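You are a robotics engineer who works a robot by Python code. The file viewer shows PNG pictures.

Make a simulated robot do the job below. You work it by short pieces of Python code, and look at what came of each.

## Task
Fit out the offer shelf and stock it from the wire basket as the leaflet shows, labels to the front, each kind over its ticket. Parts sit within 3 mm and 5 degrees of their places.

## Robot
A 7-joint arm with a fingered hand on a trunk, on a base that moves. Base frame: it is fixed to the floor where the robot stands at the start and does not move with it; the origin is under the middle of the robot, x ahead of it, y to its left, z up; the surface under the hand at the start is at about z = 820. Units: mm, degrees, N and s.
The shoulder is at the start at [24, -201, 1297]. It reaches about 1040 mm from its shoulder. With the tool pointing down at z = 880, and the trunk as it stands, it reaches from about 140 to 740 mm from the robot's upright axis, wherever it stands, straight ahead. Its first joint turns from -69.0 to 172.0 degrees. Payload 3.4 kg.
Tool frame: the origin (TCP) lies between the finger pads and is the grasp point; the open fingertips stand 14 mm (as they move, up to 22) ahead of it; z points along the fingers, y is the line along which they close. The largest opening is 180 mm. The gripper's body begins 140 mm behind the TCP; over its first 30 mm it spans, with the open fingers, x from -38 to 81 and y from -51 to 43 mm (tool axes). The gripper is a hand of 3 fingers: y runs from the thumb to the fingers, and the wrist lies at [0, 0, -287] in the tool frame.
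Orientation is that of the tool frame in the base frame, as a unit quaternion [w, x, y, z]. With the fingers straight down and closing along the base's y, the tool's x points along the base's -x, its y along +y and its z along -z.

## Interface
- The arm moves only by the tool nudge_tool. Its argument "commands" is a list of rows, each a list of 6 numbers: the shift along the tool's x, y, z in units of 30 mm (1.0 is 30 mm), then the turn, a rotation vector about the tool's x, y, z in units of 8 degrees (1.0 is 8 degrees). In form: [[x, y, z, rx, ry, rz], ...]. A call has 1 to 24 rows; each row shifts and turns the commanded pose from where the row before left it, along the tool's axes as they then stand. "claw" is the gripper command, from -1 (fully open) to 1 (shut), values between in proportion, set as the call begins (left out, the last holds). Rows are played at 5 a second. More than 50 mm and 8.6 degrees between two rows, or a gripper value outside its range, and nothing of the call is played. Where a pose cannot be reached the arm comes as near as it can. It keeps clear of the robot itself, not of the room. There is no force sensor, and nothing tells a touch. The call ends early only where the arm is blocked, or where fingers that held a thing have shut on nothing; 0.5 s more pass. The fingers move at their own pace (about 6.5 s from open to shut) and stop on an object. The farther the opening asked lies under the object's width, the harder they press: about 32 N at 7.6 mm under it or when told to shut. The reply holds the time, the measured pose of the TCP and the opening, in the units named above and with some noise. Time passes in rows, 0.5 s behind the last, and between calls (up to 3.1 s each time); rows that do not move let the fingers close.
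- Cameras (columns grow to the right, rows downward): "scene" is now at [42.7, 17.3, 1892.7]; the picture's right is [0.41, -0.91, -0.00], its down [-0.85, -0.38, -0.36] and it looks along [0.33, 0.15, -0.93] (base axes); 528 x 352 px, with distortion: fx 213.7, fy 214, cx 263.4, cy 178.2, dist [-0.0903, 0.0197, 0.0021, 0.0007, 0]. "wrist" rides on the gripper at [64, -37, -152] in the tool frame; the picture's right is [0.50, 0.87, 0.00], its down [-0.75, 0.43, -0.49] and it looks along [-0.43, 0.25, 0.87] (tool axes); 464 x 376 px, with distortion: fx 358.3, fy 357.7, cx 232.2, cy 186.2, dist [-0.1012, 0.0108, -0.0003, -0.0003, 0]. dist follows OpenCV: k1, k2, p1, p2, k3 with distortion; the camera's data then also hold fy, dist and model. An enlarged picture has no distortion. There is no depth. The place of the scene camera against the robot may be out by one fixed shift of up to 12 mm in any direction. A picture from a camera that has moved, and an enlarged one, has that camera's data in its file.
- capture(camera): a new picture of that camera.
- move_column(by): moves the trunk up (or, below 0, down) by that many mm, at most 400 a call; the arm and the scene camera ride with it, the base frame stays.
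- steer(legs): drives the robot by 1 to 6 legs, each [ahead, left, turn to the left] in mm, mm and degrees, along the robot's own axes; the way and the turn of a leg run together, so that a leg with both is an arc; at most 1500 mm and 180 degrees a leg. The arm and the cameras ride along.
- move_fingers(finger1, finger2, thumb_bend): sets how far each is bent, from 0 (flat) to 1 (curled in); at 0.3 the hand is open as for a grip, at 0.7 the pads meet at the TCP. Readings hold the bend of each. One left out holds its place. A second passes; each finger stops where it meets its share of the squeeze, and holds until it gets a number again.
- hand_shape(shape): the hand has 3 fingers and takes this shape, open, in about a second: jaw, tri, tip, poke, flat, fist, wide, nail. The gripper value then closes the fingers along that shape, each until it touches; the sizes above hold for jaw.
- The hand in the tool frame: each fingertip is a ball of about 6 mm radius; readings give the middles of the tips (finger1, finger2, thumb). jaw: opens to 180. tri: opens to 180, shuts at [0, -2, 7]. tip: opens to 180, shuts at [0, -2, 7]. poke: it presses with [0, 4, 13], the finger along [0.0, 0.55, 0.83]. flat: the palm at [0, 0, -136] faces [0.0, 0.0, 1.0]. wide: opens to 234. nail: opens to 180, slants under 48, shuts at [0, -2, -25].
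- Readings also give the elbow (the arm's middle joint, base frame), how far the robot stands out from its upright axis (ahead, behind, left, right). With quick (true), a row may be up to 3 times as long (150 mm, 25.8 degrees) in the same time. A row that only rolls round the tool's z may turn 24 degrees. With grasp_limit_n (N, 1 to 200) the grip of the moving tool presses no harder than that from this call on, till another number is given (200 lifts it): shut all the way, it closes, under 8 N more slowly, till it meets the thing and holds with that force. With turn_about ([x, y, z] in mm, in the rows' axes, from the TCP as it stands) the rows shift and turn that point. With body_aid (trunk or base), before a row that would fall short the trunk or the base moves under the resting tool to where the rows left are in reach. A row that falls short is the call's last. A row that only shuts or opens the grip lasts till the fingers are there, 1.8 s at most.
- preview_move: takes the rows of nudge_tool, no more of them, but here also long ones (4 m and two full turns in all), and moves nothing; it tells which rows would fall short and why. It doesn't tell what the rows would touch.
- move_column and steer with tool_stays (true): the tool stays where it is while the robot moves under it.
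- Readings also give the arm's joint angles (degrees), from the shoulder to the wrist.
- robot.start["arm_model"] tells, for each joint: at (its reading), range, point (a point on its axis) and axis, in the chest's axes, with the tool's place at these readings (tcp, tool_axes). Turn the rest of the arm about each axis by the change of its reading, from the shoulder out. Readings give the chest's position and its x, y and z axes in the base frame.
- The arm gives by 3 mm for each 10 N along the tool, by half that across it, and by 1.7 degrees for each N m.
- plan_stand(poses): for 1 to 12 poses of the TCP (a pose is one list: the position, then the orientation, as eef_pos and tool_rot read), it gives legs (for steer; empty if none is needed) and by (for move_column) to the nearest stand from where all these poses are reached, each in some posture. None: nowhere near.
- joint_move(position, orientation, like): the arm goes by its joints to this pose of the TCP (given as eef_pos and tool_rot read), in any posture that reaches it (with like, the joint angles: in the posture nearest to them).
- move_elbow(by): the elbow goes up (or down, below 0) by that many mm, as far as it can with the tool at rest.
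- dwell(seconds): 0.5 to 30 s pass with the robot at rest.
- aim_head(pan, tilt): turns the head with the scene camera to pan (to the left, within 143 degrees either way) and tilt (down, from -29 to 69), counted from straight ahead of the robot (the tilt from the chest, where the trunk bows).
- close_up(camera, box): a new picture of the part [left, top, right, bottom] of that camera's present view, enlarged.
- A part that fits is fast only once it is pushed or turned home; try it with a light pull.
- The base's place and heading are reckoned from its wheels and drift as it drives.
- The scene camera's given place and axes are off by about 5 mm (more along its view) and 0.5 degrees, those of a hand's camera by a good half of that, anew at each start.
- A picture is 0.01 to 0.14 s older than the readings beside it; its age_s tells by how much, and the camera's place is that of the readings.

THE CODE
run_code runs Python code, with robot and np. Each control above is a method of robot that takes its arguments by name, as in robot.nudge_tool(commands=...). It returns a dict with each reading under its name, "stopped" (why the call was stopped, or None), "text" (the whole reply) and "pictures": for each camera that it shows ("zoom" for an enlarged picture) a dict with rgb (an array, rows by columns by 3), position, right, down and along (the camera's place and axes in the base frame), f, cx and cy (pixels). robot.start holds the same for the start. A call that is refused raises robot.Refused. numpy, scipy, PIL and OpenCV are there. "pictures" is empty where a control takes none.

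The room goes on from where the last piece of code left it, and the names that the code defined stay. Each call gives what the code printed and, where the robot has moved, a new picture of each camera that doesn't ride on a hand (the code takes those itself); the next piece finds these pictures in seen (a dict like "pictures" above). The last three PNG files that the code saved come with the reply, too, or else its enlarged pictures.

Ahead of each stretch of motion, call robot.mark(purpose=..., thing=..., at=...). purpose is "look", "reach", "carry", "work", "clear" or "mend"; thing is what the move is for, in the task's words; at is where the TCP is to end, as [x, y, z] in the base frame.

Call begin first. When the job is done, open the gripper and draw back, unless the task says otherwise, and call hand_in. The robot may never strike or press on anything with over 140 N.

Request:
begin()

```text
The code runs in /workdir/runs/start0.
time_s: 0.0
eef_pos: [407.3, -176.5, 1164.6]
tool_rot: [0.0, 0.0, 1.0, 0.001]
width: 179.9
shape: jaw
bend: [0.3, 0.3, 0.3]
fingertips: [[83.3, 47.7, 7.2], [-83.4, 48.1, 6.8], [-0.4, -96.4, 6.8]]
joint angles: [-20.9, 145.2, 24.7, 115.5, -45.0, 64.4, 128.1]
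elbow: [170.0, -409.5, 1589.5]
trunk travel left (down, up): [-403.0, 139.0]
robot x, y, heading: [-0.2, -2.3, -0.1]
stands out: [506.0, 255.0, 235.0, 499.0]
chest position: [6.2, -5.2, 1296.0]
chest axes: [[0.9999, 0.0001, -0.0161], [0.0, 1.0, 0.0041], [0.0161, -0.0041, 0.9999]]
head pan, tilt: [24.0, 68.8]
at 0 s; pictures: scene
```

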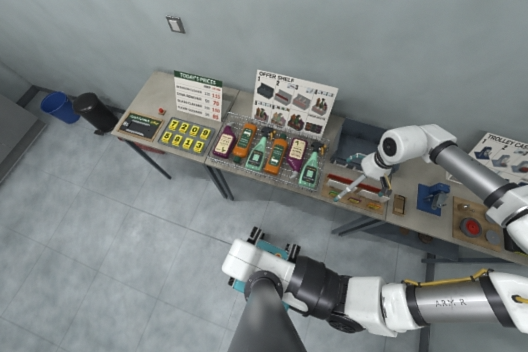

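```python
from PIL import Image
import json
print({k:v for k,v in robot.start.items() if k not in('pictures','text')})
def save(p,name,scale=1):
    im=Image.fromarray(p['rgb'] if isinstance(p,dict) else p)
    if scale!=1: im=im.resize((int(im.width*scale),int(im.height*scale)),Image.LANCZOS)
    im.save(name)
r=robot.close_up(camera='scene',box=[245,62,345,142])
print(r['text'])
z=r['pictures']['zoom']; print({k:(v if k!='rgb' else v.shape) for k,v in z.items()})
save(z,'a.png')
r=robot.close_up(camera='scene',box=[110,62,230,162]); save(r['pictures']['zoom'],'b.png')
r=robot.close_up(camera='scene',box=[315,110,425,220]); save(r['pictures']['zoom'],'c.png')
```

```text
{'stopped': None, 'time_s': 0.0, 'eef_pos': [407.3, -176.5, 1164.6], 'tool_rot': [0.0, 0.0, 1.0, 0.001], 'width': 179.9, 'shape': 'jaw', 'bend': [0.3, 0.3, 0.3], 'fingertips': [[83.3, 47.7, 7.2], [-83.4, 48.1, 6.8], [-0.4, -96.4, 6.8]], 'joint angles': [-20.9, 145.2, 24.7, 115.5, -45.0, 64.4, 128.1], 'elbow': [170.0, -409.5, 1589.5], 'trunk travel left (down, up)': [-403.0, 139.0], 'robot x, y, heading': [-0.2, -2.3, -0.1], 'stands out': [506.0, 255.0, 235.0, 499.0], 'chest position': [6.2, -5.2, 1296.0], 'chest axes': [[0.9999, 0.0001, -0.0161], [0.0, 1.0, 0.0041], [0.0161, -0.0041, 0.9999]], 'head pan, tilt': [24.0, 68.8], 'arm_model': {'at': [-20.94, 145.22, 24.72, 115.47, -45.02, 64.43, 128.09], 'range': [[-66.0, 170.0], [-23.0, 147.0], [-147.0, 147.0], [2.0, 144.0], [-164.0, 164.0], [-115.0, 115.0], [-172.0, 172.0]], 'point': [[17.2, -120.8, 1.1], [17.2, -195.7, 1.4], [50.9, -261.2, 90.3], [159.5, -403.0, 294.4], [262.4, -351.7, 267.3], [394.8, -165.8, 164.2], [395.8, -166.1, 109.2]], 'axis': [[-0.0001, -1.0, 0.0041], [-0.9347, 0.0015, 0.3554], [0.2919, -0.5673, 0.7701], [-0.2067, 0.7487, 0.6299],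 [0.7176, 0.5536, -0.4226], [-0.6165, 0.7872, -0.0157], [0.0175, -0.0062, -0.9998]], 'slides': [False, False, False, False, False, False, False], 'tcp': [399.9, -167.6, -123.0], 'tool_axes': [[-0.9998, 0.0002, -0.0175], [0.0003, 1.0, -0.0062], [0.0175, -0.0062, -0.9998]]}}
4.17 times; it has an f, cx and cy of its own
{'position': array([  42.7,   17.3, 1892.7]), 'right': array([ 0.4074, -0.9132, -0.0046]), 'down': array([-0.852 , -0.3783, -0.3621]), 'along': array([ 0.3289,  0.1514, -0.9321]), 'f': 891.6, 'cx': 126.3, 'cy': 505.7, 'age_s': 0.029, 'rgb': (354, 528, 3)}
at 0 s; pictures: a.png, b.png, c.png
```

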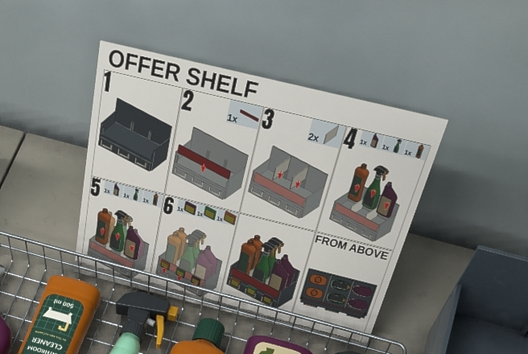

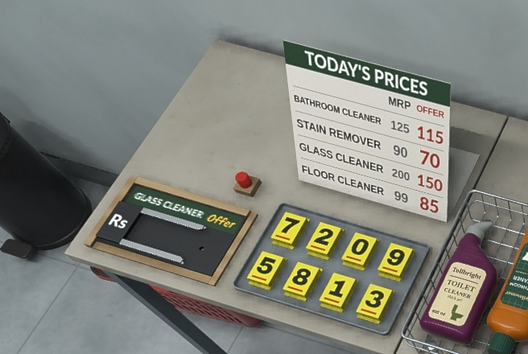

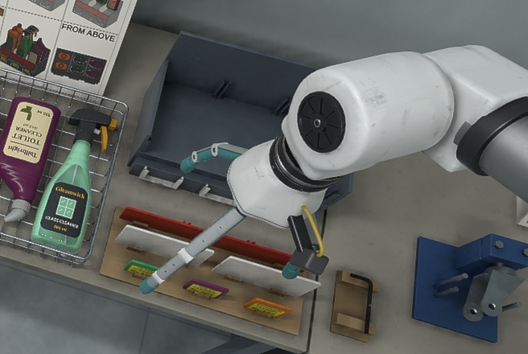

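```python
def cu(box,cam='scene'):
    return robot.close_up(camera=cam,box=box)['pictures']['zoom']
save(cu([252,72,306,108]),'a.png',2)
save(cu([285,82,339,118]),'b.png',2)
save(cu([248,96,302,132]),'c.png',2)
```

```text
at 0 s; pictures: a.png, b.png, c.png
```

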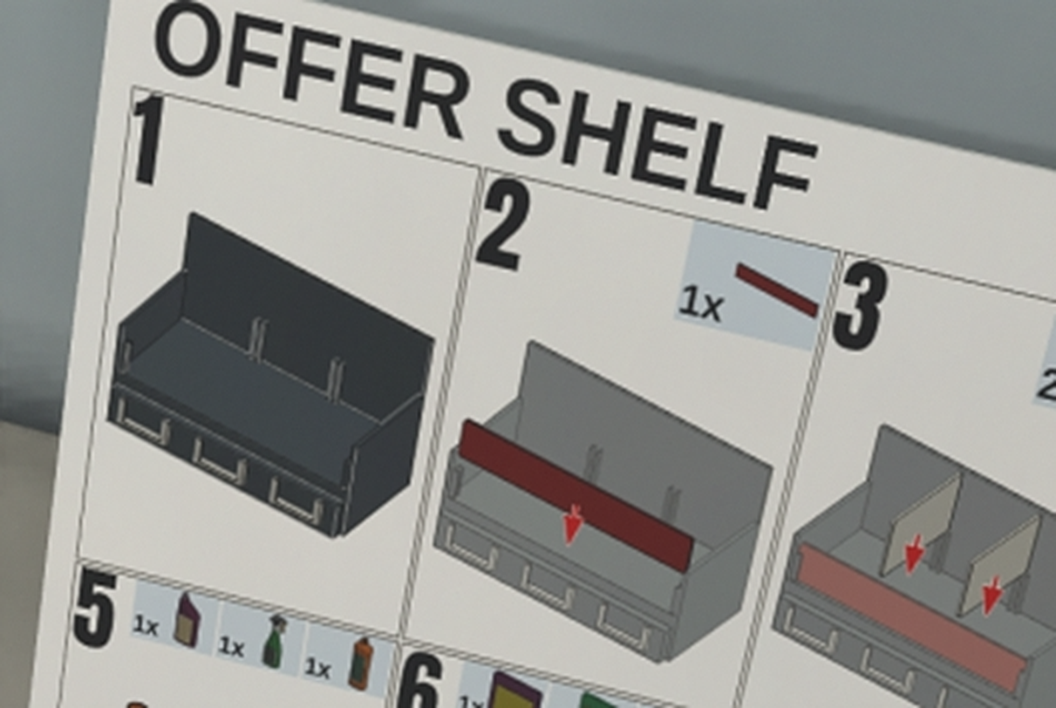

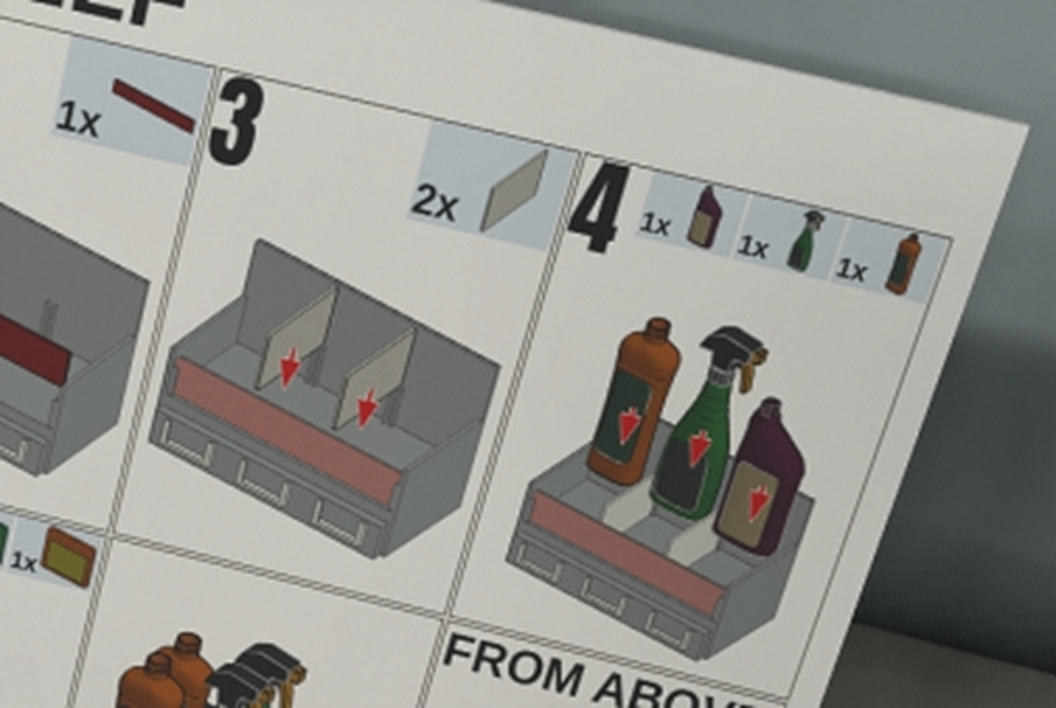

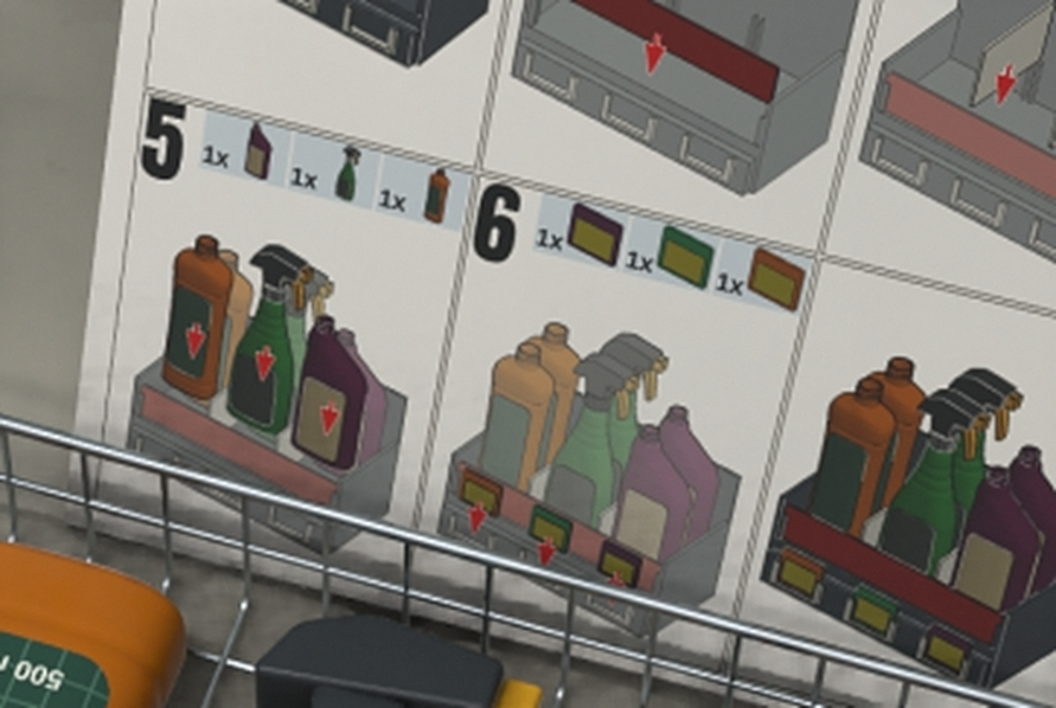

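```python
save(cu([280,104,334,140]),'a.png',2)
save(cu([205,110,335,196]),'b.png',2)
w=robot.capture(camera='wrist')['pictures']['wrist']; save(w,'c.png',2)
print({k:(v if k!='rgb' else v.shape) for k,v in w.items()})
```

```text
{'position': array([ 344.4, -214. , 1315.5]), 'right': array([-0.5009,  0.8655,  0.0021]), 'down': array([0.754 , 0.4351, 0.492 ]), 'along': array([ 0.4249,  0.2481, -0.8706]), 'f': 358.3, 'cx': 232.2, 'cy': 186.2, 'fy': 357.7, 'dist': array([-0.1012,  0.0108, -0.0003, -0.0003,  0.    ]), 'model': 'radial', 'age_s': 0.05, 'rgb': (376, 464, 3)}
at 0 s; pictures: a.png, b.png, c.png
```

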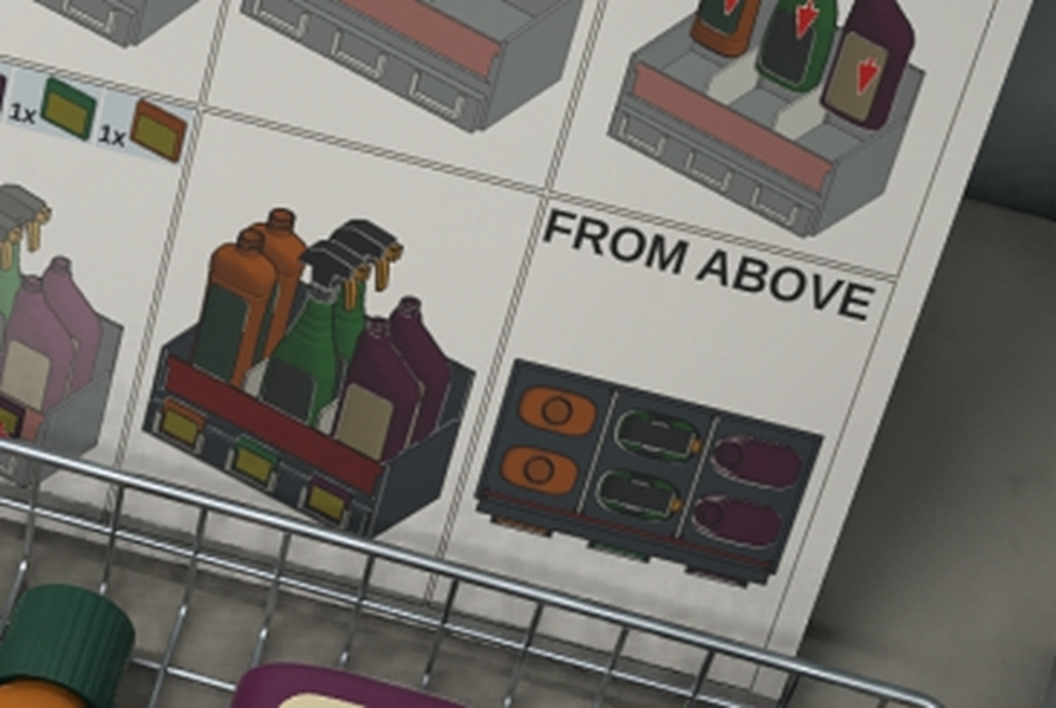

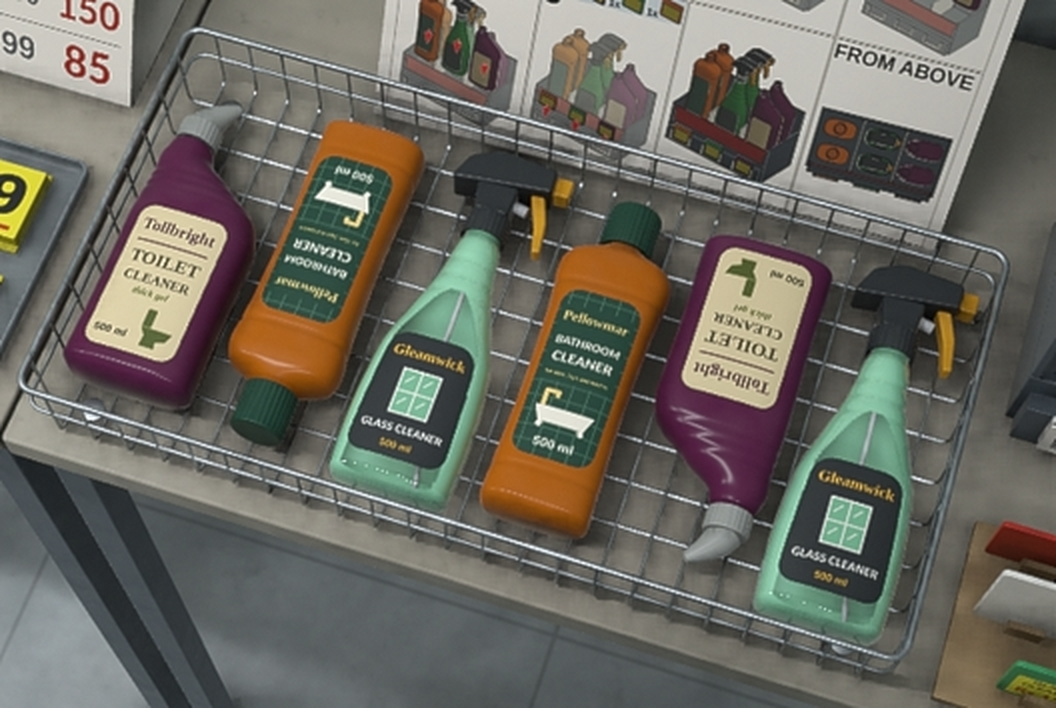

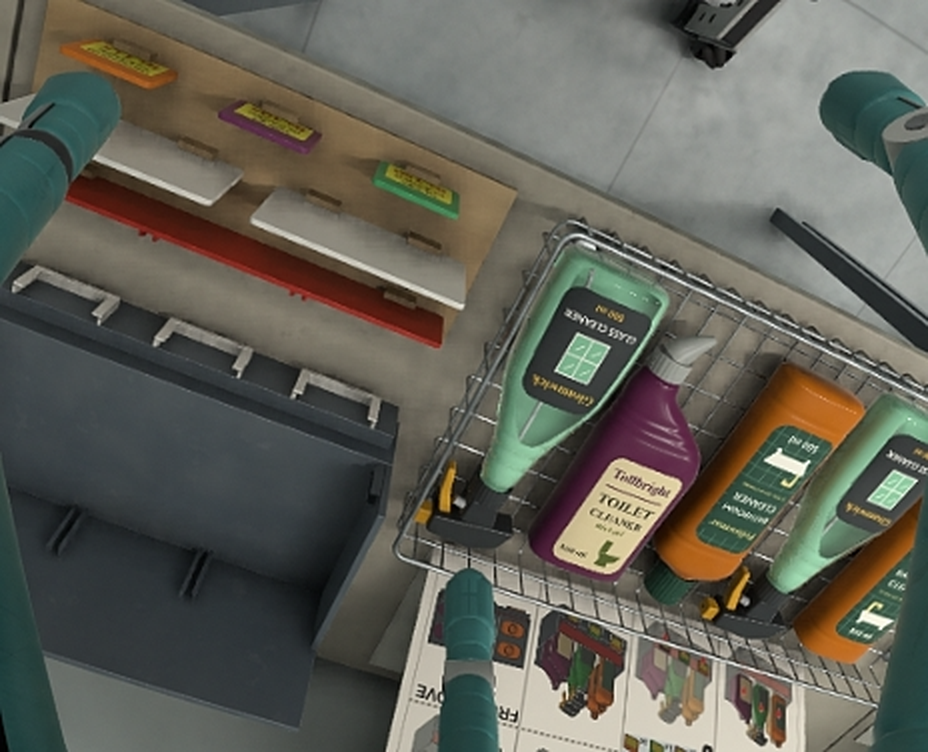

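```python
import cv2, pickle
from scipy.spatial.transform import Rotation as R
def ray(p,u,v):
    if 'dist' in p:
        K=np.array([[p['f'],0,p['cx']],[0,p.get('fy',p['f']),p['cy']],[0,0,1]])
        x,y=cv2.undistortPoints(np.array([[[u,v]]],float),K,np.array(p['dist'],float))[0,0]
    else:
        x=(u-p['cx'])/p['f']; y=(v-p['cy'])/p.get('fy',p['f'])
    d=x*np.array(p['right'])+y*np.array(p['down'])+np.array(p['along'])
    return np.array(p['position'],float),d/np.linalg.norm(d)
def proj(p,P):
    P=np.atleast_2d(np.array(P,float))-p['position']
    x=P@p['right']/(P@p['along']); y=P@p['down']/(P@p['along'])
    if 'dist' in p:
        k1,k2,p1,p2,k3=p['dist']; r2=x*x+y*y; s=1+k1*r2+k2*r2*r2+k3*r2**3
        x,y=x*s+2*p1*x*y+p2*(r2+2*x*x), y*s+p1*(r2+2*y*y)+2*p2*x*y
    return np.stack([p['f']*x+p['cx'],p.get('fy',p['f'])*y+p['cy']],1)
def onz(p,u,v,z,ax=2):
    o,d=ray(p,u,v); return o+d*(z-o[ax])/d[ax]
def tri(obs):
    A=np.zeros((3,3));b=np.zeros(3);rs=[]
    for p,u,v in obs:
        o,d=ray(p,u,v);M=np.eye(3)-np.outer(d,d);A+=M;b+=M@o;rs.append((M,o))
    X=np.linalg.solve(A,b)
    return X.round(1),[round(float(np.linalg.norm(M@(X-o))),1) for M,o in rs]
def up(p,s=2):
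    q=dict(p); q['rgb']=cv2.resize(p['rgb'],None,fx=s,fy=s,interpolation=cv2.INTER_CUBIC)
    q['f']=p['f']*s; q['cx']=(p['cx']+.5)*s-.5; q['cy']=(p['cy']+.5)*s-.5
    if 'fy' in p:q['fy']=p['fy']*s
    return q
def show(p,name,gam=1,grid=100):
    im=p['rgb'].copy()
    if gam!=1: im=(255*(im/255.)**gam).astype(np.uint8)
    if grid:
        for x in range(0,im.shape[1],grid):
            cv2.line(im,(x,0),(x,8),(255,255,0),1); cv2.putText(im,str(x),(x+2,20),0,.4,(255,255,0),1)
            for y in range(0,im.shape[0],grid): cv2.drawMarker(im,(x,y),(255,255,0),cv2.MARKER_CROSS,5,1)
        for y in range(0,im.shape[0],grid):
            cv2.putText(im,str(y),(4,y+4),0,.4,(255,255,0),1)
    Image.fromarray(im).save(name)
P={}
P['w0']=w
P['w0a']=up(cu([0,0,150,122],'wrist'));P['w0b']=up(cu([115,60,265,182],'wrist'));P['w0c']=up(cu([70,150,220,272],'wrist'))
P['w0d']=up(cu([0,110,150,232],'wrist'));P['w0e']=up(cu([0,220,190,374],'wrist'))
show(P['w0a'],'a.png',.8);show(P['w0b'],'b.png',.8);show(P['w0c'],'c.png',.6)
```

```text
at 0 s; pictures: a.png, b.png, c.png
```

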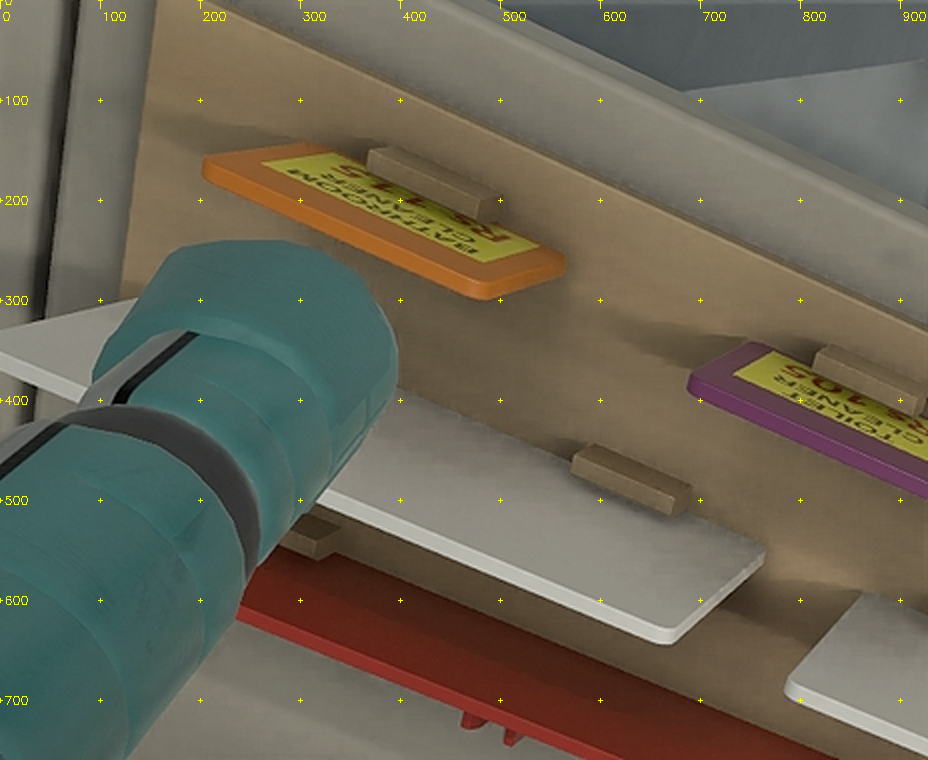

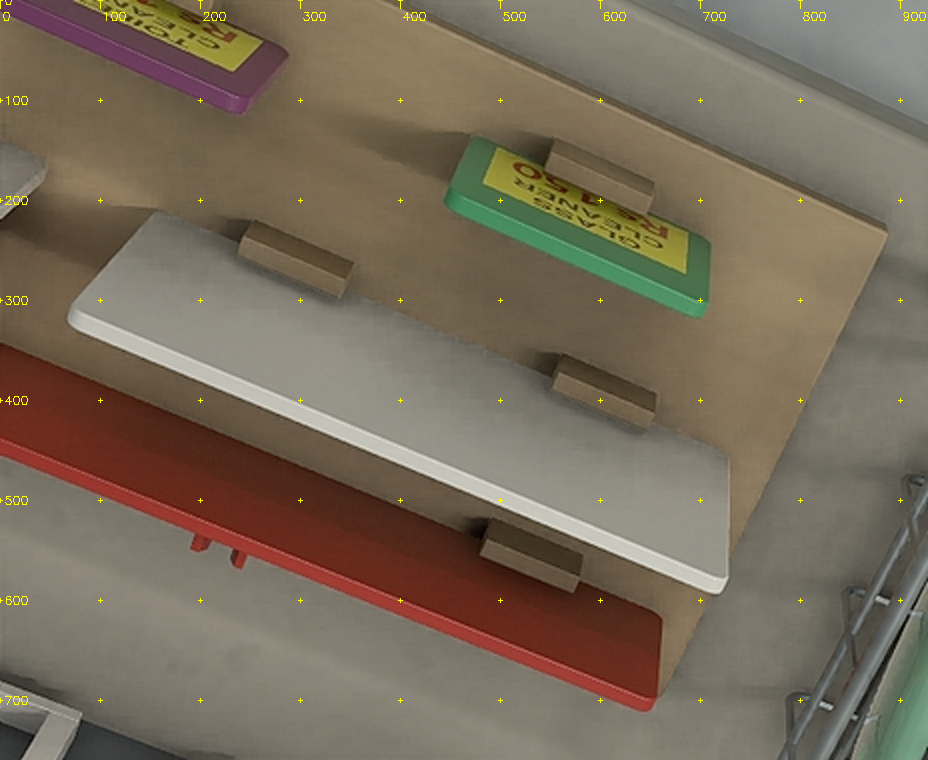

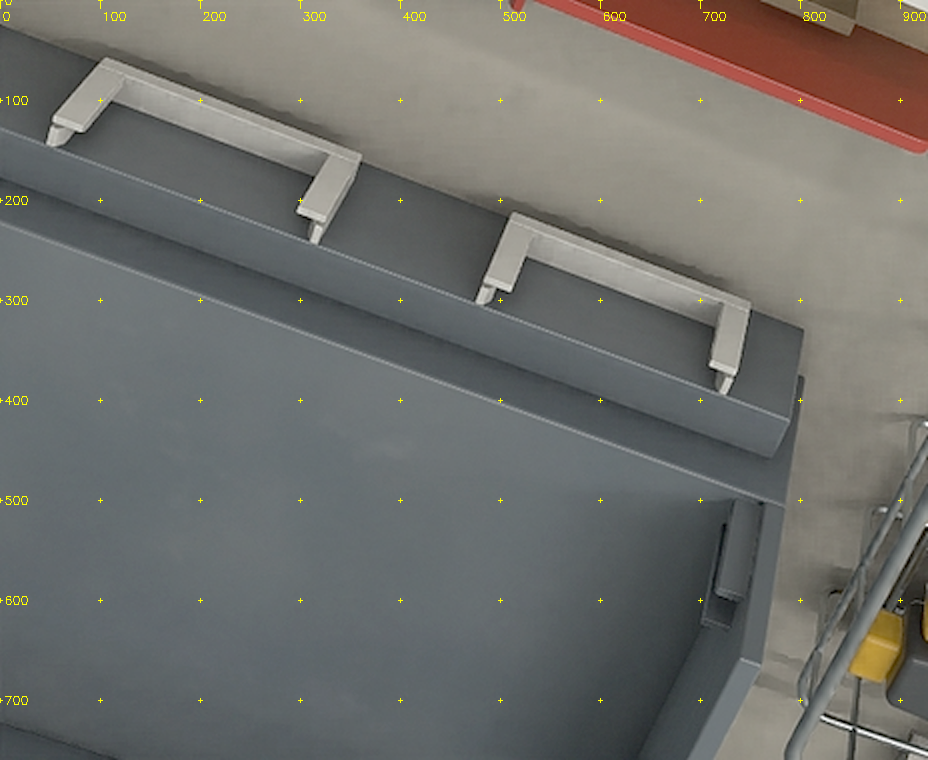

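```python
P['s0a']=up(cu([318,165,372,201]));P['s0b']=up(cu([345,185,399,221]));P['s0c']=up(cu([318,112,400,182]))
show(P['w0d'],'a.png',.6);show(P['w0e'],'b.png',.5);show(P['s0c'],'c.png',.6)
```

```text
at 0 s; pictures: a.png, b.png, c.png
```

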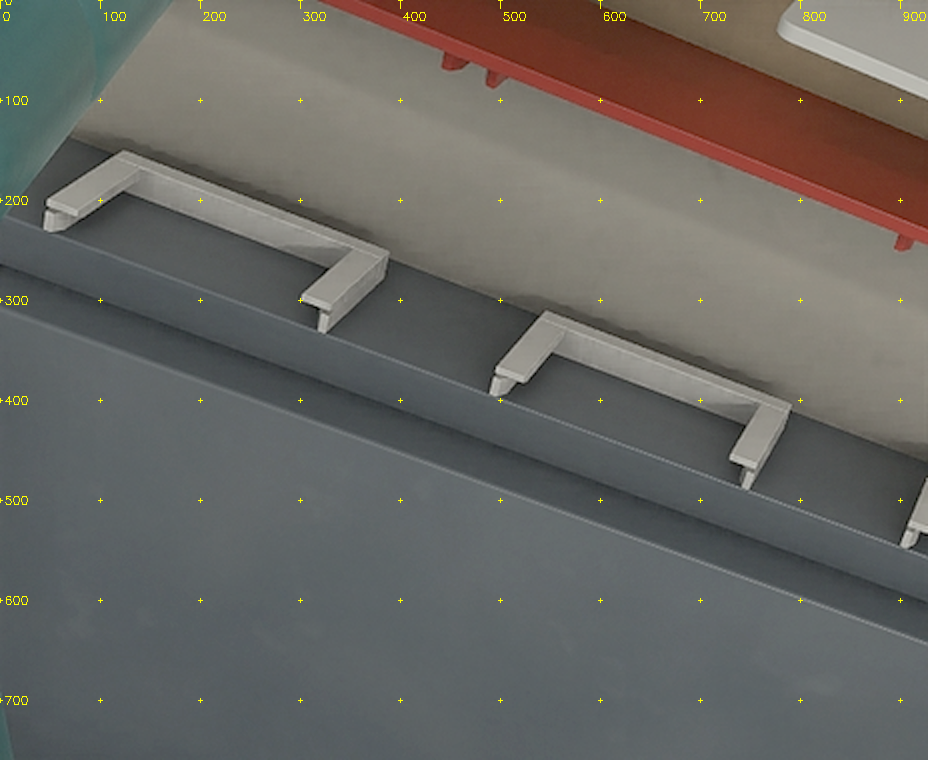

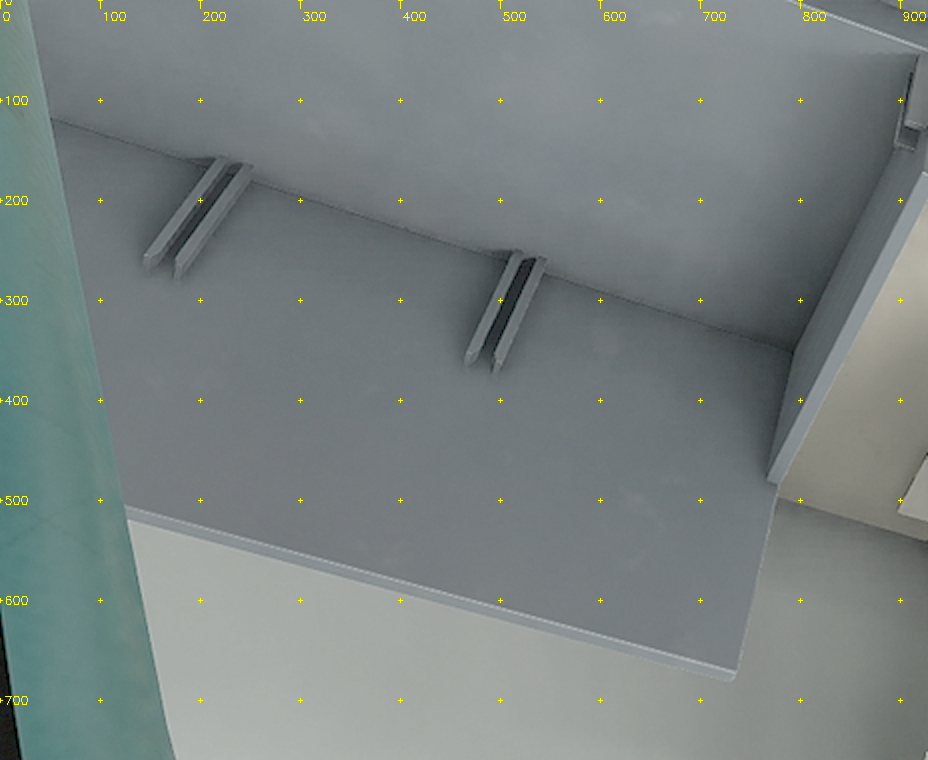

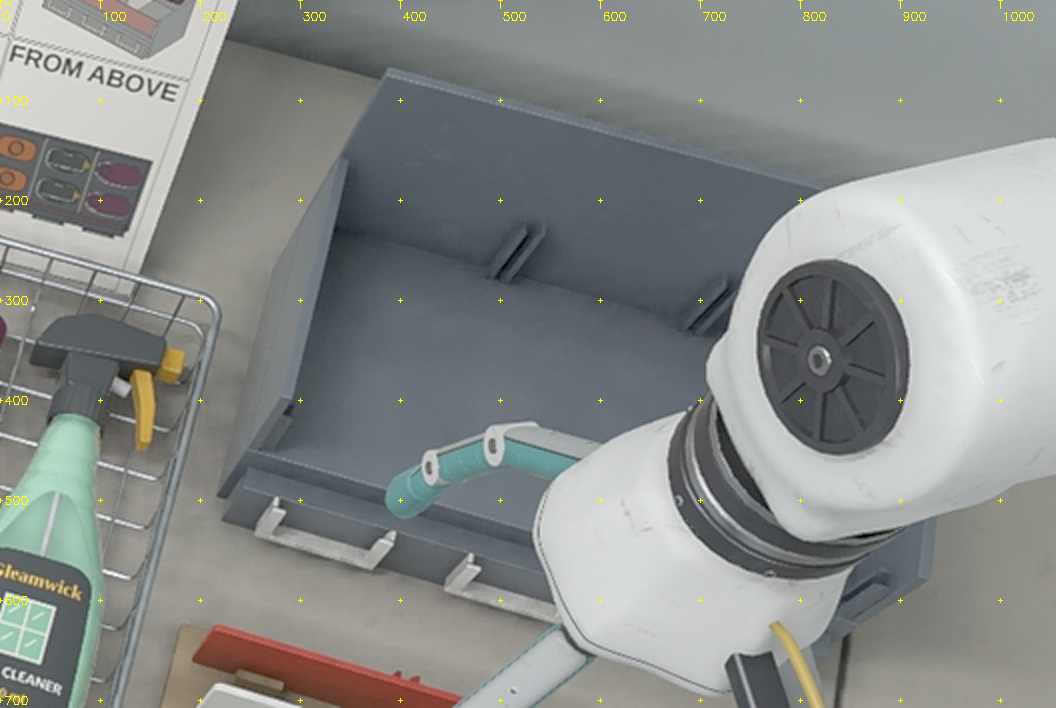

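```python
show(P['s0a'],'a.png',.8);show(P['s0b'],'b.png',.8)
P['s0']=robot.capture(camera='scene')['pictures']['scene'];show(up(P['s0'],2),'c.png')
```

```text
at 0 s; pictures: a.png, b.png, c.png
```

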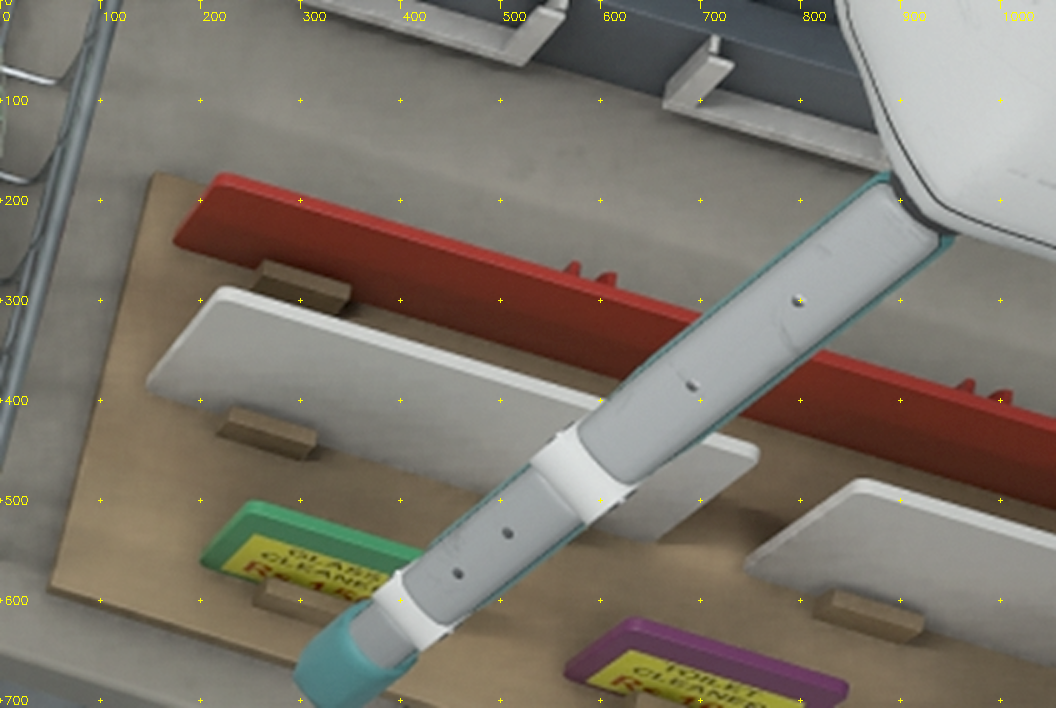

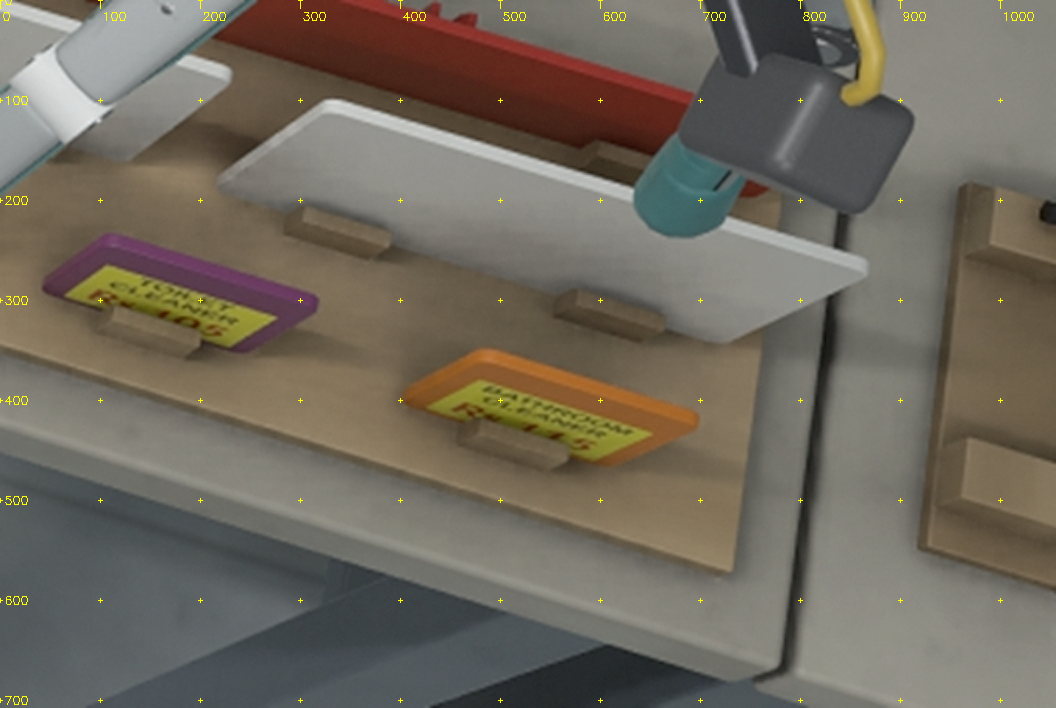

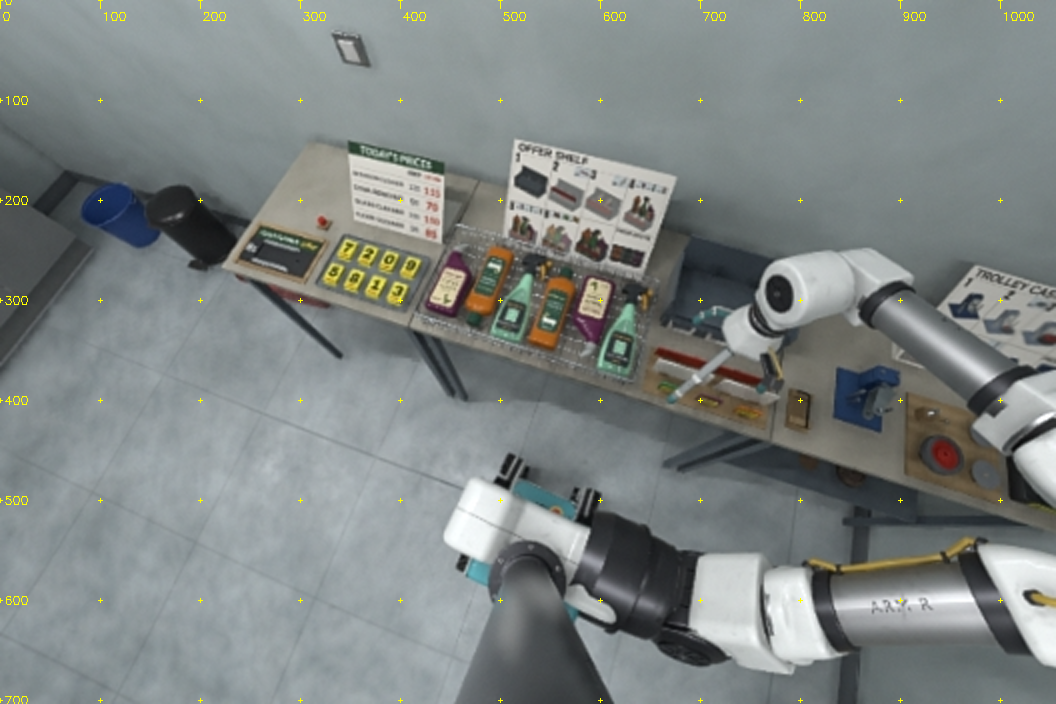

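```python
def T(*a):
    return tri([(P[a[i]],a[i+1],a[i+2]) for i in range(0,len(a),3)])
for n,a in dict(trayFL=('s0a',50,587,'w0b',886,230),railTL=('s0a',218,177,'w0b',654,706),d1TL=('s0a',218,291,'w0b',726,587),d1TR=('s0a',759,452,'w0b',70,317),
 d2TL=('s0b',322,103,'w0a',676,637),oTL=('s0b',475,352,'w0a',492,293),oTR=('s0b',698,419,'w0a',203,165),backTL=('s0c',388,68,'w0e',733,681),
 wallTF=('s0c',281,397,'w0c',761,664),barTF=('s0c',243,484,'w0c',789,419),barBF=('s0c',223,519,'w0c',803,330),floorFL=('s0c',245,449,'w0c',785,504),
 rib1=('s0a',573,264,'w0b',236,565),rib4=('s0a',1006,393,'w0d',452,68),h1=('s0a',523,65,'w0c',512,212),h2=('s0a',664,104,'w0c',361,155),wallTB=('s0c',342,158,'w0e',779,484)).items():
    print(n,T(*a))
```

```text
trayFL (array([ 438.4, -119.1,  854. ]), [4.0, 4.0])
railTL (array([ 546.5, -116.9,  896.3]), [6.1, 6.1])
d1TL (array([ 502.4, -123.4,  924.2]), [5.6, 5.6])
d1TR (array([ 498.9, -251.6,  961.5]), [4.6, 4.6])
d2TL (array([ 492. , -269.3,  979.2]), [4.3, 4.3])
oTL (array([ 448.7, -315.3,  981.8]), [1.1, 1.1])
oTR (array([ 459.4, -369.8,  966.4]), [5.0, 5.0])
backTL (array([ 825.9,  -83.1, 1006.3]), [7.4, 7.4])
wallTF (array([657.9, -99.5, 944.9]), [6.9, 6.9])
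barTF (array([ 643.2, -106.3,  873.8]), [7.8, 7.8])
barBF (array([ 638.2, -107.4,  840. ]), [7.6, 7.6])
floorFL (array([656.9, -99.1, 886.9]), [7.1, 7.1])
rib1 (array([ 559.8, -209.8,  898.7]), [5.8, 5.8])
rib4 (array([ 532.1, -298.6,  970.1]), [5.7, 5.7])
h1 (array([ 634.7, -189. ,  853.6]), [7.2, 7.2])
h2 (array([ 637.4, -227.6,  855.9]), [7.5, 7.5])
wallTB (array([816.5, -84.8, 939.5]), [8.1, 8.1])
at 0 s; pictures: none, as the robot has not moved
```

```python
np.set_printoptions(precision=2,suppress=True,linewidth=160)
def Z(n,u,v,z): return onz(P[n],u,v,z)
def vert(n,u,v,base):
    o,d=ray(P[n],u,v); t=((base[:2]-o[:2])@d[:2])/(d[:2]@d[:2]); return o+t*d
def ang(a,b): d=a-b; return np.degrees(np.arctan2(d[1],d[0])).round(2), np.linalg.norm(d).round(1)
print('tray',Z('w0b',886,230,824),Z('s0a',50,587,824),Z('s0b',733,570,824),ang(Z('s0a',50,587,824),Z('s0b',733,570,824)))
b=Z('w0c',803,330,820);print('bar',b,Z('s0c',223,519,820),vert('w0c',789,419,b))
b=Z('w0c',804,378,820);print('body',b,Z('s0c',219,495,820),vert('w0c',785,504,b),vert('w0c',761,664,b))
print(ang(Z('w0c',789,419,860),Z('w0d',5,218,860)))
b=Z('w0b',729,457,824);print('d1',b,vert('w0b',727,580,b)); b2=Z('w0b',155,210,824);print(b2,vert('w0b',72,308,b2),ang(b,b2))
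b=Z('s0a',145,385,824);print('d1 s',b,vert('s0a',217,299,b))
b=Z('w0b',662,614,824);print('rail',b,vert('w0b',657,701,b))
print(ang(Z('w0b',652,712,870),Z('w0a',238,620,870)))
b=Z('s0a',172,242,824);print('rail s',b,vert('s0a',215,184,b),Z('s0b',756,197,824),ang(b,Z('s0b',756,197,824)))
b=Z('w0b',711,238,824);print('green',b,vert('w0b',707,303,b));b2=Z('w0b',474,135,824);print(b2,vert('w0b',447,187,b2),ang(b,b2))
```

```text
tray [ 440.68 -115.24  824.  ] [ 453.72 -121.24  824.  ] [ 486.45 -453.71  824.  ] (np.float64(95.62), np.float64(334.1))
bar [ 641.22 -103.31  820.  ] [ 658.4  -110.71  820.  ] [ 641.3  -103.54  862.5 ]
body [654.94 -95.86 820.  ] [ 672.1  -103.99  820.  ] [655.06 -96.17 877.48] [655.17 -96.46 937.82]
(np.float64(95.54), np.float64(304.5))
d1 [ 505.79 -118.77  824.  ] [ 506.12 -119.33  895.96]
[ 519.58 -260.82  824.  ] [ 519.66 -260.52  897.03] (np.float64(95.55), np.float64(142.7))
d1 s [ 521.08 -126.81  824.  ] [ 520.91 -127.37  893.53]
rail [ 549.94 -112.48  824.  ] [ 549.95 -112.5   871.29]
(np.float64(95.69), np.float64(265.8))
rail s [ 565.69 -120.38  824.  ] [ 565.71 -120.31  867.44] [ 595.89 -436.39  824.  ] (np.float64(95.46), np.float64(317.5))
green [ 462.18 -148.78  824.  ] [ 462.48 -149.33  873.64]
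[ 468.58 -205.89  824.  ] [ 468.63 -206.74  871.43] (np.float64(96.4), np.float64(57.5))
at 0 s; pictures: none, as the robot has not moved
```

```python
P['s0f']=up(cu([335,138,401,206]));show(P['s0f'],'a.png',.8)
P['w0f']=up(cu([175,272,300,374],'wrist'));show(P['w0f'],'b.png',.7)
P['w0g']=up(cu([340,15,463,115],'wrist'));show(P['w0g'],'c.png',.7)
def Rq(q): return R.from_quat([q[1],q[2],q[3],q[0]]).as_matrix()
s=robot.start
tips=np.array(s['fingertips'])@Rq(s['tool_rot']).T+s['eef_pos']
for n in ['s0f','w0f','w0g','w0a']: print(n,proj(P[n],tips),P[n]['f'],np.linalg.norm(tips-P[n]['position'],axis=1))
print([m for m in dir(robot) if not m.startswith('_')])
```

```text
s0f [[160.93 653.42]
 [291.58 261.51]
 [621.92 604.33]] 2142.2 [800.62 872.85 870.51]
w0f [[ 1830.39 -1549.72]
 [  430.65   191.97]
 [ -972.17 -1543.65]] 2520.8 [180.67 231.46 180.01]
w0g [[  604.9    342.97]
 [ -725.42  1998.29]
 [-2058.68   348.74]] 2395.8 [180.67 231.46 180.01]
w0a [[2491.84  376.19]
 [1391.07 1745.89]
 [ 287.87  380.97]] 1982.4 [180.67 231.46 180.01]
['Refused', 'start']
at 0 s; pictures: a.png, b.png, c.png
```

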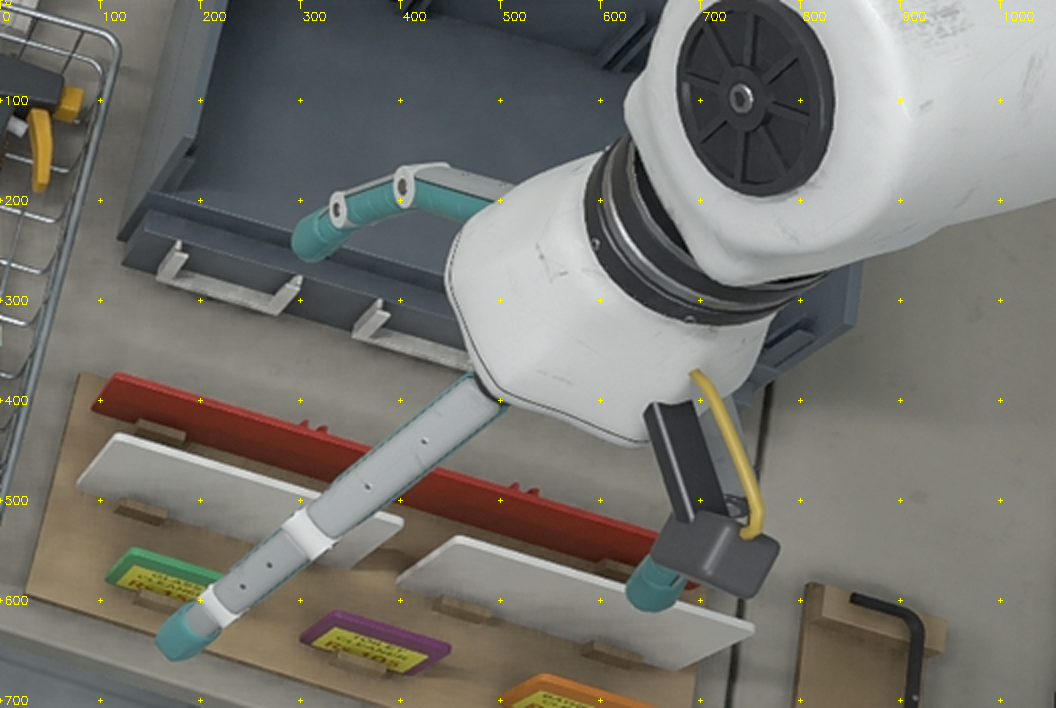

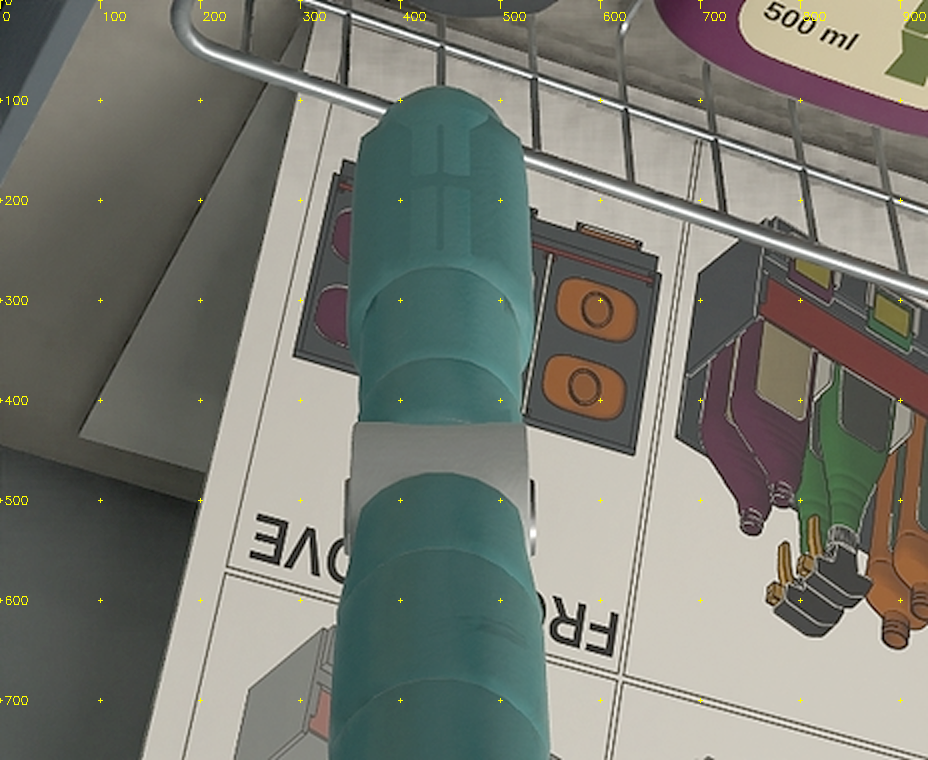

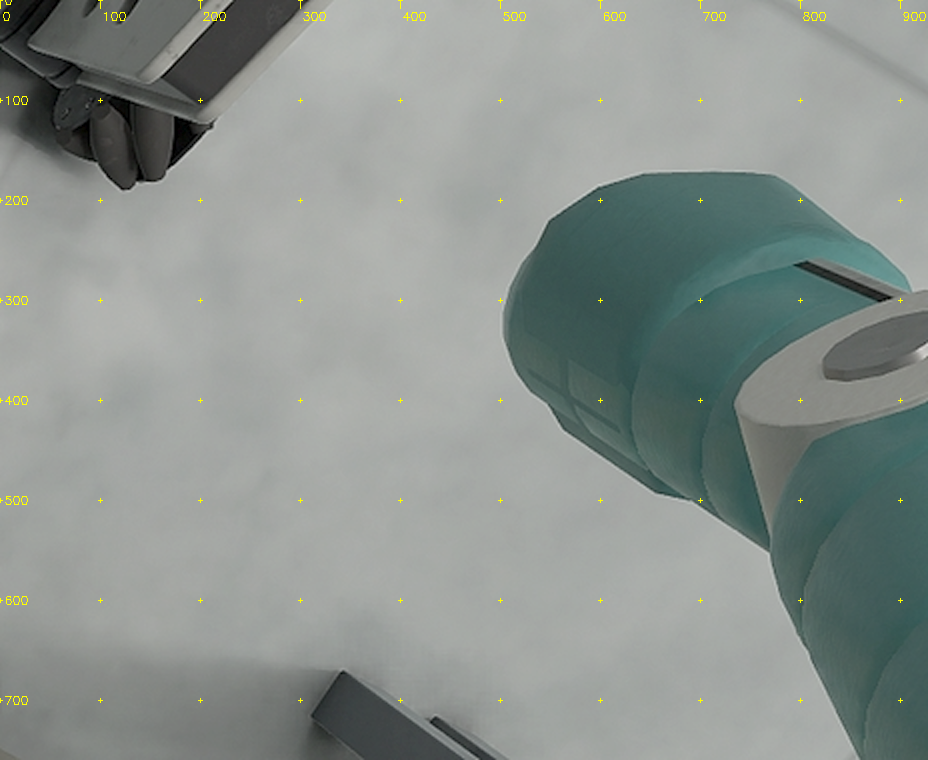

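```python
def ortho(ps,O,ex,ey,w,h,s=2):
    # picture of the plane O + a*ex + b*ey, a in [0,w], b in [0,h]
    a,b=np.meshgrid(np.arange(int(w*s))/s,np.arange(int(h*s))/s)
    X=(np.array(O,float)+a[...,None]*np.array(ex,float)+b[...,None]*np.array(ey,float)).reshape(-1,3)
    out=np.zeros(a.shape+(3,),np.uint8)
    for p in ps:
        uv=proj(p,X).reshape(a.shape+(2,)).astype(np.float32)
        m=(uv[...,0]>1)&(uv[...,0]<p['rgb'].shape[1]-2)&(uv[...,1]>1)&(uv[...,1]<p['rgb'].shape[0]-2)&(((X-p['position'])@p['along']).reshape(a.shape)>0)
        im=cv2.remap(p['rgb'],uv[...,0],uv[...,1],cv2.INTER_CUBIC); out[m]=im[m]
    return {'rgb':out}
P['s0k1']=up(cu([205,110,280,180]));P['s0k2']=up(cu([255,122,335,196]))
P['w0k1']=up(cu([195,100,375,300],'wrist'));P['w0k2']=up(cu([300,160,463,340],'wrist'))
show(ortho([P['s0k1'],P['s0k2']],[730,560,855],[0,-1,0],[-1,0,0],680,380,2),'a.png')
show(ortho([P['w0k1'],P['w0k2']],[730,560,855],[0,-1,0],[-1,0,0],680,380,2),'b.png')
P['leaf']=up(cu([298,118,328,138]));show(P['leaf'],'c.png',.6)
```

```text
at 0 s; pictures: a.png, b.png, c.png
```

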